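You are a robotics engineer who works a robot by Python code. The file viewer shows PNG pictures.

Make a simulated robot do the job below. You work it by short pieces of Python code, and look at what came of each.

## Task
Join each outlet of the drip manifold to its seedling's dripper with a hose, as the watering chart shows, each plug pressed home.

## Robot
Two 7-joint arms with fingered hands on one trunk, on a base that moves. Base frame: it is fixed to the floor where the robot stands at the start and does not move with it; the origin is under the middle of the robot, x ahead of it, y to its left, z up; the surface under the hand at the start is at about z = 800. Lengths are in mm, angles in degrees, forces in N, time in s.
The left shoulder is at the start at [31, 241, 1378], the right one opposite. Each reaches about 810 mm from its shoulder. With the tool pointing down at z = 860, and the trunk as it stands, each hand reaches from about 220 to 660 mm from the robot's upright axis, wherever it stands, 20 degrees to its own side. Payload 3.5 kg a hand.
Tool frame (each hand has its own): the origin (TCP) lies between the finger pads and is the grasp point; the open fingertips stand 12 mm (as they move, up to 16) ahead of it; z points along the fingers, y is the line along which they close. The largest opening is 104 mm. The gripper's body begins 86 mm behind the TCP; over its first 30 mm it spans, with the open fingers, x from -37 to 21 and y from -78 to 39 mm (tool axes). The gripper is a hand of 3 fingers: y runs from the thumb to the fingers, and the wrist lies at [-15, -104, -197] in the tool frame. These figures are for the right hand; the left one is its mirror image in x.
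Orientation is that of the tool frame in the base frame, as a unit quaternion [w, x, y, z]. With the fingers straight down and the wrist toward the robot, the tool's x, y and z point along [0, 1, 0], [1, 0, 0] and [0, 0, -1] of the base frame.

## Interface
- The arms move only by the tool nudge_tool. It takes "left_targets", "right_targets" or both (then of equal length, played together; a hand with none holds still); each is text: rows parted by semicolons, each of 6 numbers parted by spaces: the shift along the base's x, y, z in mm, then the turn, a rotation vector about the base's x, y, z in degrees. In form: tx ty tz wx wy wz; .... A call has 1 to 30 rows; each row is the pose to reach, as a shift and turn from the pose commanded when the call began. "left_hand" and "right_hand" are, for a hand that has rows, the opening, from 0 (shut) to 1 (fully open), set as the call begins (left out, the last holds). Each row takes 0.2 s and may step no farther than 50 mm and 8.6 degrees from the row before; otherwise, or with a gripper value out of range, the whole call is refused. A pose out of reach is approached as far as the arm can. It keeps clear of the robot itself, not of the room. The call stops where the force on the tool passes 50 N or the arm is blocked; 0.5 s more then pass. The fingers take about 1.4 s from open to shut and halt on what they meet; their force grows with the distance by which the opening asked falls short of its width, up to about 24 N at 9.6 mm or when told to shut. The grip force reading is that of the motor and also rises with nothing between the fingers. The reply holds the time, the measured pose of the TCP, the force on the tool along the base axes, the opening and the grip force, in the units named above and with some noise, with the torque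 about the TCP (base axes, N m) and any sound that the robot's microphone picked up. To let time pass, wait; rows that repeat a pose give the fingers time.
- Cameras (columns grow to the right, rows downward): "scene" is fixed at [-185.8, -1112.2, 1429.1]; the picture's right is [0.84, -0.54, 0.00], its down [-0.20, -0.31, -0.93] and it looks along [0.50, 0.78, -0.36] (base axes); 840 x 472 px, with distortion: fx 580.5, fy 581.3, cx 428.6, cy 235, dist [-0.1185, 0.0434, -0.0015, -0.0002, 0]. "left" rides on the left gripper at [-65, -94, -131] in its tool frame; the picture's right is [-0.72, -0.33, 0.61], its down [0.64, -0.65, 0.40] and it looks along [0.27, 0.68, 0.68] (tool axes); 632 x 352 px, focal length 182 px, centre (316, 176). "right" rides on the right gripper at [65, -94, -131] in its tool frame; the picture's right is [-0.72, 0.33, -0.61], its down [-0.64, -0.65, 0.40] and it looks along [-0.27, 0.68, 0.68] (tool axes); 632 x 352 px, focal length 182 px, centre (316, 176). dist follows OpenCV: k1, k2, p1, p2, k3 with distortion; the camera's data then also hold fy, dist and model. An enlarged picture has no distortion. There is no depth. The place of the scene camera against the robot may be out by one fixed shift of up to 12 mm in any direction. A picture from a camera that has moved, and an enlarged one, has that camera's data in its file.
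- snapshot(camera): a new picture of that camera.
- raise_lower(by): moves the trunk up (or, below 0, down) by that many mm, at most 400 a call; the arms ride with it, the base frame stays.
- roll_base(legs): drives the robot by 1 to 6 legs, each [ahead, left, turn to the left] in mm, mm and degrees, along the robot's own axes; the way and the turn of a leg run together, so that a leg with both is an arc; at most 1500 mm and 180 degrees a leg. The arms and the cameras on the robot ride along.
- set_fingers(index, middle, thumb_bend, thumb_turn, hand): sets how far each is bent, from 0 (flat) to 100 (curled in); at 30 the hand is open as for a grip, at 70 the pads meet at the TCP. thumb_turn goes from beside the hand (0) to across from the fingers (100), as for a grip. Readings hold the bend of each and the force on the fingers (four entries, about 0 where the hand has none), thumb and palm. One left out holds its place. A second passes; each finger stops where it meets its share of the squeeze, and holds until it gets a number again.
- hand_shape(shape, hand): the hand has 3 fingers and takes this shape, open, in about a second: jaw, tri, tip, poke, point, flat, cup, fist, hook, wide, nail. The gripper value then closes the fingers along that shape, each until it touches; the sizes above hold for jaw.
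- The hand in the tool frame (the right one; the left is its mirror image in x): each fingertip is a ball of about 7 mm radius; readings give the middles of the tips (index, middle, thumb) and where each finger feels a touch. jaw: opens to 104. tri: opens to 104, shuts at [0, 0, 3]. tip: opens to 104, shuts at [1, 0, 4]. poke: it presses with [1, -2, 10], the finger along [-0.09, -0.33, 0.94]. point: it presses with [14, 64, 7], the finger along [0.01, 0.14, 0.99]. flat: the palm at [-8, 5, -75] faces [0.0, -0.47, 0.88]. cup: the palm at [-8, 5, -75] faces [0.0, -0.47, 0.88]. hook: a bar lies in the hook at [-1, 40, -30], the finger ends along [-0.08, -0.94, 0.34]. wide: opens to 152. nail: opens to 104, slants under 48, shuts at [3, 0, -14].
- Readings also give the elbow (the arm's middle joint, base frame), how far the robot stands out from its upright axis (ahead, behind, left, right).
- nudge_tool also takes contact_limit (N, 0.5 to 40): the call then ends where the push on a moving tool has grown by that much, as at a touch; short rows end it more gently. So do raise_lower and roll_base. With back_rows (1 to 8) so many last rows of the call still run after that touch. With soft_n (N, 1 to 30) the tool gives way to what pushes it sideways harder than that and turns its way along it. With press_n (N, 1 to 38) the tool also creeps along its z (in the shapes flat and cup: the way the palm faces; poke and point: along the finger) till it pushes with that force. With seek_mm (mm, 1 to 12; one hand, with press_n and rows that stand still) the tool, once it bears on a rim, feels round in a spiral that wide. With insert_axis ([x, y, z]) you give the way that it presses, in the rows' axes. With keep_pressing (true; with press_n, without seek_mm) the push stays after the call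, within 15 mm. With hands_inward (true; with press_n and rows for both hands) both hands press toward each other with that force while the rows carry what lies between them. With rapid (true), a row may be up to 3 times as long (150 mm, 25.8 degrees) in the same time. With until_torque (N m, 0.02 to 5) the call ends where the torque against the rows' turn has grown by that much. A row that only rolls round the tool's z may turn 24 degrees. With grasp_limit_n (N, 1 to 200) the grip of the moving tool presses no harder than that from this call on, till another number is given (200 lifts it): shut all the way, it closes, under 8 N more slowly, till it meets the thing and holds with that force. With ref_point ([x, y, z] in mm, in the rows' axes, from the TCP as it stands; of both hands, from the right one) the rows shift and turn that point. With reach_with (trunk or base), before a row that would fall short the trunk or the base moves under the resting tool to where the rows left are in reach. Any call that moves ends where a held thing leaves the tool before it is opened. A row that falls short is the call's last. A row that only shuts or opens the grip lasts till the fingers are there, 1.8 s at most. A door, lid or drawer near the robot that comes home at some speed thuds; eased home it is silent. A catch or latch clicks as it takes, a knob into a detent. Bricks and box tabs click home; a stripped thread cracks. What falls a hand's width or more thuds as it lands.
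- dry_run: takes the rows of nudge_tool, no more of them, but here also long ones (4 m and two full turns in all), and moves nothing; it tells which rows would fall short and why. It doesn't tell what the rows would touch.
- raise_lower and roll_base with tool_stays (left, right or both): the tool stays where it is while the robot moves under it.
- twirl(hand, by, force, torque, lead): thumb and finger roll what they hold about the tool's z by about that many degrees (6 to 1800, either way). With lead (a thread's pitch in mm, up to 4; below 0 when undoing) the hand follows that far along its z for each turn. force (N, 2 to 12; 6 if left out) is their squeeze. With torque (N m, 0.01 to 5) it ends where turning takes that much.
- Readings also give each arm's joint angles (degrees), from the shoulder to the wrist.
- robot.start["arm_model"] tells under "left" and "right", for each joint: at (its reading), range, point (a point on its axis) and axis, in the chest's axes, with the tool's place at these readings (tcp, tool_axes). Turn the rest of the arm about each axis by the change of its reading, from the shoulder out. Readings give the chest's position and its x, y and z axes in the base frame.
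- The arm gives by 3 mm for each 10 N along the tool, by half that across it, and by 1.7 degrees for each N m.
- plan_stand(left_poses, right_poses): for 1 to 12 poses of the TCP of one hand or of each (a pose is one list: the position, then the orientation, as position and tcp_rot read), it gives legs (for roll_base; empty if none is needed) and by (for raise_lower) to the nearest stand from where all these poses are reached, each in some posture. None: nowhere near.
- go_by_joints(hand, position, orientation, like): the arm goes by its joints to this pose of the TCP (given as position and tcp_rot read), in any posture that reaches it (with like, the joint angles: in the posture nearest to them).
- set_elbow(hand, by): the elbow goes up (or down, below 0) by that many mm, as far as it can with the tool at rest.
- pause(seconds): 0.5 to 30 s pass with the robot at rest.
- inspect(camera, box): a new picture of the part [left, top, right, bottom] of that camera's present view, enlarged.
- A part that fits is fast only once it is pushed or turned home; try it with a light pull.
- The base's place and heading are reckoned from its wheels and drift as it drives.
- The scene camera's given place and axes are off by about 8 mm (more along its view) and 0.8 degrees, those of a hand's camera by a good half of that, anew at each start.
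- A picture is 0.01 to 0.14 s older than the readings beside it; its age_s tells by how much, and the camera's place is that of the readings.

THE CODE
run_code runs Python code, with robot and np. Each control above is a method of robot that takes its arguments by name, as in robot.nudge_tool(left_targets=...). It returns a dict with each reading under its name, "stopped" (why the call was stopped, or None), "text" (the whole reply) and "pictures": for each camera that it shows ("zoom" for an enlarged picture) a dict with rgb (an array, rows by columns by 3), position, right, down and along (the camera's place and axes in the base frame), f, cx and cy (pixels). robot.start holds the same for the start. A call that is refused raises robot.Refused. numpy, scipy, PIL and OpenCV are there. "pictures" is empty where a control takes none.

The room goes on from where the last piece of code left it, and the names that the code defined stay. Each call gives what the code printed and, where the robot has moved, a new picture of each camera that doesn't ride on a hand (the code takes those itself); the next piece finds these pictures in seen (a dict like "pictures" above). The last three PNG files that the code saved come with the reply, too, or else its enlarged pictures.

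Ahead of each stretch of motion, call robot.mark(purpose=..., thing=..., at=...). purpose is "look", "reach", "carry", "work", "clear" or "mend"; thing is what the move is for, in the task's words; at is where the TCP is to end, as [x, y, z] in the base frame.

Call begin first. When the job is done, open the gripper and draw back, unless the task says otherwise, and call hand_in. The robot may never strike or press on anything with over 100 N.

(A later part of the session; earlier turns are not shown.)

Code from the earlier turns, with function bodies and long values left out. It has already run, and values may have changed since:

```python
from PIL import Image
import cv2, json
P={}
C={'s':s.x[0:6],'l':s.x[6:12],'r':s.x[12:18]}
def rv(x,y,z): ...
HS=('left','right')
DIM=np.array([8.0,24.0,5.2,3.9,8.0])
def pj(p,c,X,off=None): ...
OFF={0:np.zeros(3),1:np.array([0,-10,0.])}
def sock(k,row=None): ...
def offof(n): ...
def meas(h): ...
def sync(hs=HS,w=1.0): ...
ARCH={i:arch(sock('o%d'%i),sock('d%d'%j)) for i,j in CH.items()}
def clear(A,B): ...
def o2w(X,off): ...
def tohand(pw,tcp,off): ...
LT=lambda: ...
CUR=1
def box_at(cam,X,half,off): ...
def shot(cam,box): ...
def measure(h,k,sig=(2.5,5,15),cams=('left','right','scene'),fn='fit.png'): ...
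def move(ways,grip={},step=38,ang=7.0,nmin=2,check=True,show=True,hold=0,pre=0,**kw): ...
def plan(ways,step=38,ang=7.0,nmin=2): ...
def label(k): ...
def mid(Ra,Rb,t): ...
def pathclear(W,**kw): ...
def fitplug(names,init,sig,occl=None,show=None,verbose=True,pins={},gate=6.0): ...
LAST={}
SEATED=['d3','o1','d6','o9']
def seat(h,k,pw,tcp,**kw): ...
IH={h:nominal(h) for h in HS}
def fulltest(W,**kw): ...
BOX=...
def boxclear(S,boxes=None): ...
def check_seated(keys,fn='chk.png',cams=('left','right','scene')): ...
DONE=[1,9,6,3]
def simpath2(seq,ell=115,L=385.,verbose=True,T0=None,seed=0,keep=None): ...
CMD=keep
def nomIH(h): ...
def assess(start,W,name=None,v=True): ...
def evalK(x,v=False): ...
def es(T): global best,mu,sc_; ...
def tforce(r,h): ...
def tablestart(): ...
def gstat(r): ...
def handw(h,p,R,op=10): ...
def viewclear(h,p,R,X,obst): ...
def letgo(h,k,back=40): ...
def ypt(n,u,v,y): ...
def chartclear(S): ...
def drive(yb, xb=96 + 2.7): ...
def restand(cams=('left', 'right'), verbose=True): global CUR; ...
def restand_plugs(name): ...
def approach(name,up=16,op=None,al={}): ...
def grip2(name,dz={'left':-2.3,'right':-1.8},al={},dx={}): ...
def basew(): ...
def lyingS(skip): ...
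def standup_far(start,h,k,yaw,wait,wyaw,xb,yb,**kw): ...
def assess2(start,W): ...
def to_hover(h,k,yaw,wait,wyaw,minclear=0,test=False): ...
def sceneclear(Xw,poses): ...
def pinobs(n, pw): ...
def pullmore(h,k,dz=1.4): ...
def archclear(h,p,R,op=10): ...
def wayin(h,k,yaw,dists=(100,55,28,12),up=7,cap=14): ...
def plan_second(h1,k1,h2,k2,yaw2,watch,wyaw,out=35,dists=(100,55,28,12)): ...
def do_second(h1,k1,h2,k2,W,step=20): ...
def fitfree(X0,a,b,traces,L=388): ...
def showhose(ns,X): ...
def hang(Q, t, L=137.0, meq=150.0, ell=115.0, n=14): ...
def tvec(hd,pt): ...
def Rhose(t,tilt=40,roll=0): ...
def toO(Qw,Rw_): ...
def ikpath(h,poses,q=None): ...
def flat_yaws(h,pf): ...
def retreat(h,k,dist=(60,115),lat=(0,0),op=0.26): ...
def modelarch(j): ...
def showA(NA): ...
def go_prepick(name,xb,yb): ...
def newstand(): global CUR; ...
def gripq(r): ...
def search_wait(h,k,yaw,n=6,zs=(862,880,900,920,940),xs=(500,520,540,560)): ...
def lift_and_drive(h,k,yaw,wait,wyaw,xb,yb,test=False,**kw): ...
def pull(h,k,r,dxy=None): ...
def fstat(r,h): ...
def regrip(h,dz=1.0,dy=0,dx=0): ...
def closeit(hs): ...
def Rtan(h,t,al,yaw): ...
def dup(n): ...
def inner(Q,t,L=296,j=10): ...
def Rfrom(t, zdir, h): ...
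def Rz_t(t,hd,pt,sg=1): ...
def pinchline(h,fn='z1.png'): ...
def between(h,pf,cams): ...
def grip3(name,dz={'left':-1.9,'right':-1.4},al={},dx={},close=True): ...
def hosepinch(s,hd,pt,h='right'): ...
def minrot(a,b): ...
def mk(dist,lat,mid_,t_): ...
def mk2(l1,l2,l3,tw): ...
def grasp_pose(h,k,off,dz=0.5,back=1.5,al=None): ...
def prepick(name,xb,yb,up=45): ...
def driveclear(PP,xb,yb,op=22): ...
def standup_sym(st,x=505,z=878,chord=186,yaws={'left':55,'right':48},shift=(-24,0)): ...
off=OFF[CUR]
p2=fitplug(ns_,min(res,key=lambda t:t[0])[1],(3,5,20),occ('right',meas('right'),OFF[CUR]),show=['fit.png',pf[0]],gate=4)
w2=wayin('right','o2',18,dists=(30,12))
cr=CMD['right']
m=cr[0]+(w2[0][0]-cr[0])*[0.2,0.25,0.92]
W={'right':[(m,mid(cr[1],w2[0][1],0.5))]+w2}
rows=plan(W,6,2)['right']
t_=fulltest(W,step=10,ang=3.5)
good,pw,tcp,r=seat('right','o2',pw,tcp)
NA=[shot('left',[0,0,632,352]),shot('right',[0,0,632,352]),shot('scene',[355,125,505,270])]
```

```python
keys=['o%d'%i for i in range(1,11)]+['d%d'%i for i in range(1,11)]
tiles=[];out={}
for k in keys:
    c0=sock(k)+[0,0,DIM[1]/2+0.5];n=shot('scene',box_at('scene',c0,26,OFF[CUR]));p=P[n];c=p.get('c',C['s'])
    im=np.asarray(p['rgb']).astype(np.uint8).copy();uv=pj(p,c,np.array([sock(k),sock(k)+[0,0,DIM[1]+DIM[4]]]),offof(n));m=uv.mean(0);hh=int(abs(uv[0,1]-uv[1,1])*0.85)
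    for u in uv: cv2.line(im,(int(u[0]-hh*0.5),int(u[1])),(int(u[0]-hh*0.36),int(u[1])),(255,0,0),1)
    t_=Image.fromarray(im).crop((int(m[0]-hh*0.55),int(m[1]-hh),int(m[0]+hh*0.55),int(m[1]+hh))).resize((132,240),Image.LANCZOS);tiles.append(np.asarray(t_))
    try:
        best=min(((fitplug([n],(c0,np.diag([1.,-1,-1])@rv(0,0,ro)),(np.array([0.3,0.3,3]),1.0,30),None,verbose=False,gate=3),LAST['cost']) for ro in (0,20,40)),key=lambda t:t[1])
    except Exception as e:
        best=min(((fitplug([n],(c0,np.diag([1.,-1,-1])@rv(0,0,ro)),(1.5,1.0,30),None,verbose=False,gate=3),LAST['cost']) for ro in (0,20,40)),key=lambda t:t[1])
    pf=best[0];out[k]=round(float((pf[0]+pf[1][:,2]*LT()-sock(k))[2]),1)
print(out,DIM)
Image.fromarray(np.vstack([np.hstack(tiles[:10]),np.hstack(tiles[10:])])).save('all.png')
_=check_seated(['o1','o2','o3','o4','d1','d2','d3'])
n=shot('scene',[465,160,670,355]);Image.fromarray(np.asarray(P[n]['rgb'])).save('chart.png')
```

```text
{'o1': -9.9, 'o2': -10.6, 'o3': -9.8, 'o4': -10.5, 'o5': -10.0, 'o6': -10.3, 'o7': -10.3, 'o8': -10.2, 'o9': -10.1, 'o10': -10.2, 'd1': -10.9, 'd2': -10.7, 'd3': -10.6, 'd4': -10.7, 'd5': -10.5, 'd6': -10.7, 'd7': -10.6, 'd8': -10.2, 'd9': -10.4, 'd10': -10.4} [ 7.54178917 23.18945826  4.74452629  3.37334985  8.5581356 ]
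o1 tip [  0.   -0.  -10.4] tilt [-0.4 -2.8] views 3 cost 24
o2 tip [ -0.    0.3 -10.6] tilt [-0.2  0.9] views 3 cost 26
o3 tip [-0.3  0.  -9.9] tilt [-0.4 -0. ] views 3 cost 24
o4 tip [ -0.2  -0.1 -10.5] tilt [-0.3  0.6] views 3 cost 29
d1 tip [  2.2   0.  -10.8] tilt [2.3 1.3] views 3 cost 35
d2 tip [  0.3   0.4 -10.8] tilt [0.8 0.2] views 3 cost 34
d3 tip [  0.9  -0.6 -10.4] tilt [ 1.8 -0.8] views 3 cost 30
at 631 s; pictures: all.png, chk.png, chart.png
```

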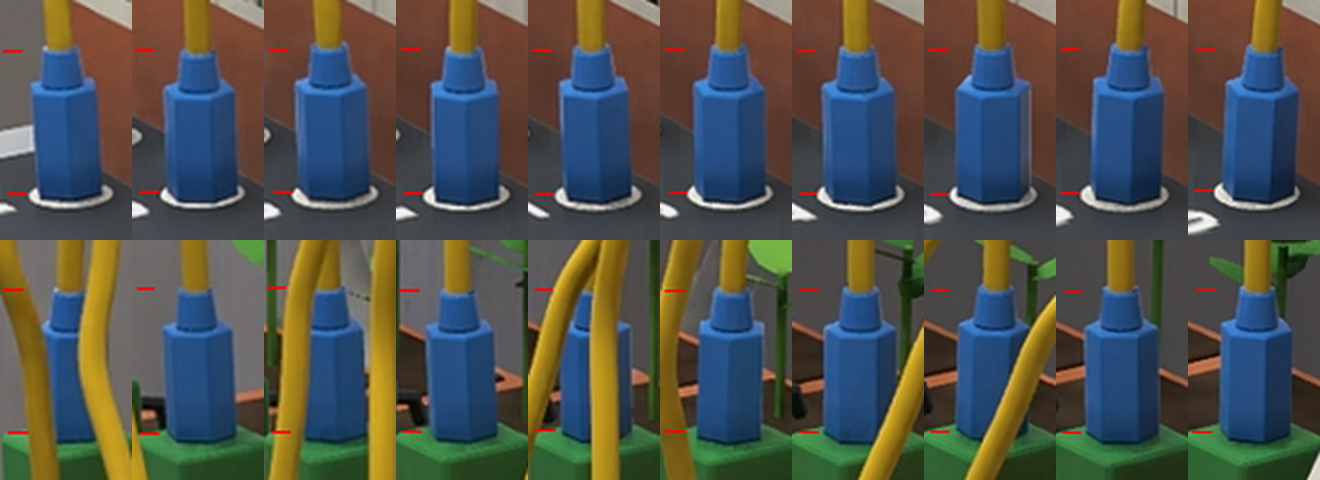

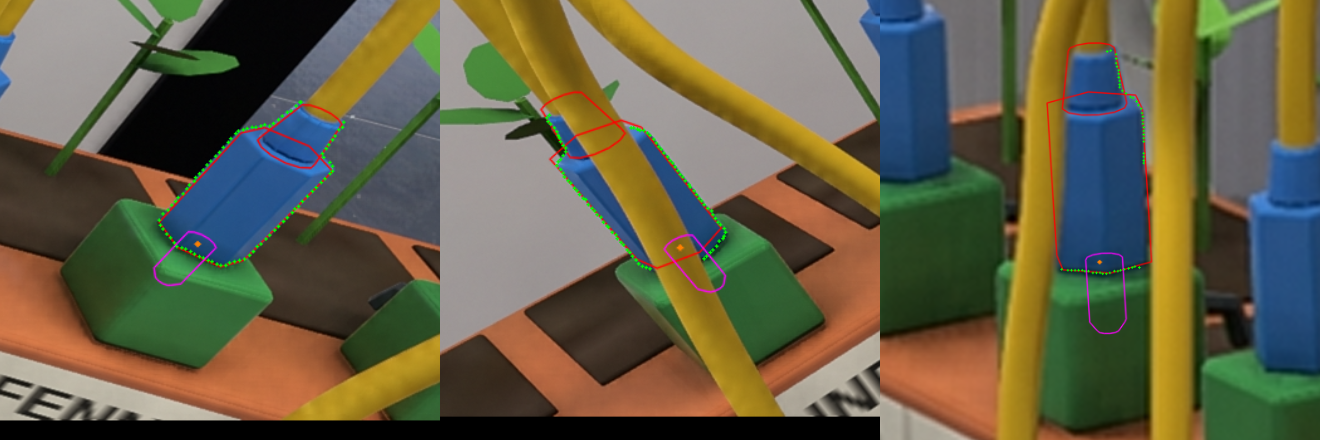

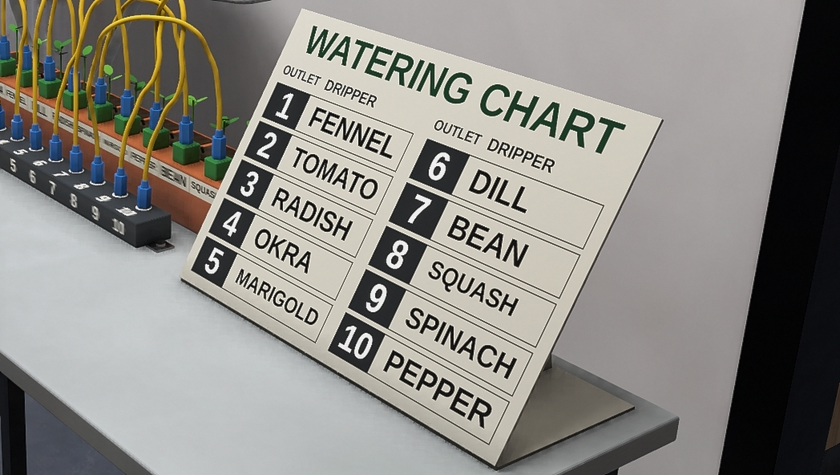

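```python
modelarch(2);DONE.append(2)
W={'left':[(CMD['left'][0]+[-55,10,35],CMD['left'][1])],'right':[(CMD['right'][0]+[-20,-45,50],rv(0,0,18)@CMD['right'][1])]}
t_=fulltest(W,step=14,ang=4);print(t_)
S={h:handw(h,*W[h][-1],104) for h in HS};print([round(min(clear(S[h],ARCH[j]) for j in DONE)) for h in HS],round(clear(S['left'],S['right'])))
assert 'short' not in t_
robot.mark(purpose='clear',thing='the joined hoses',at=W['right'][-1][0].round().tolist())
r=move(W,grip={'left':1.0,'right':1.0},step=12,ang=3,hold=1,show=True)
n=shot('scene',[330,120,510,270]);Image.fromarray(np.asarray(P[n]['rgb'])).save('t2.png')
```

```text
every row is in reach
[152, 103] 180
t 632.7 stop: None base [99.5, 455.8, 0.3]
  left [508.2, 572.9, 926.4] F [0.0, -0.2, -0.4] w 99.2 g 0.0 q [-4, 32, -35, 128, -16, -52, 106]
  right [477.9, 293.3, 918.3] F [-0.2, -0.5, -0.4] w 98.2 g 0.1 q [-5, 36, -46, 132, -38, -75, 134]
at 633 s; pictures: scene, t2.png
```

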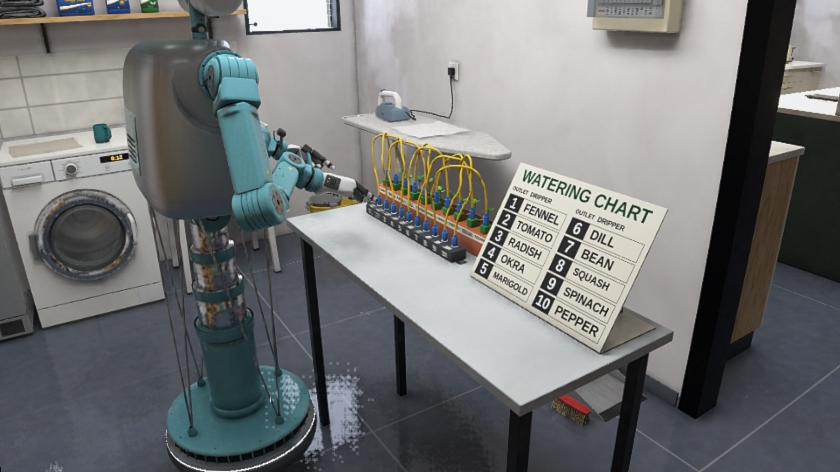

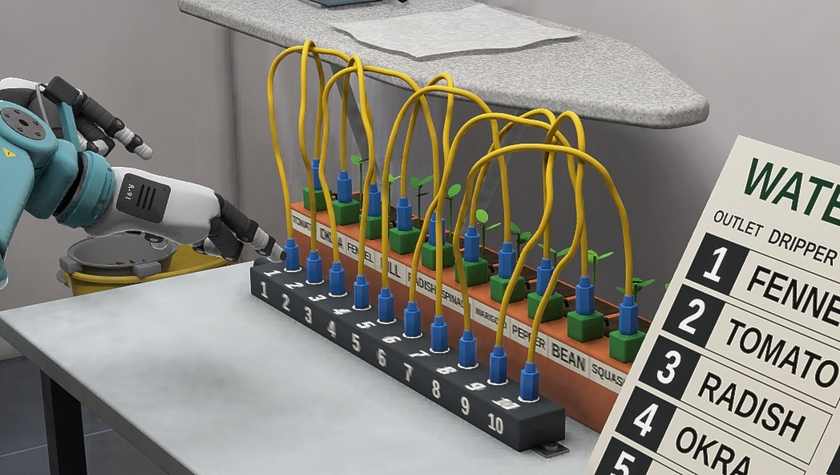

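Request:
hand_in()

```text
Handed in.
```

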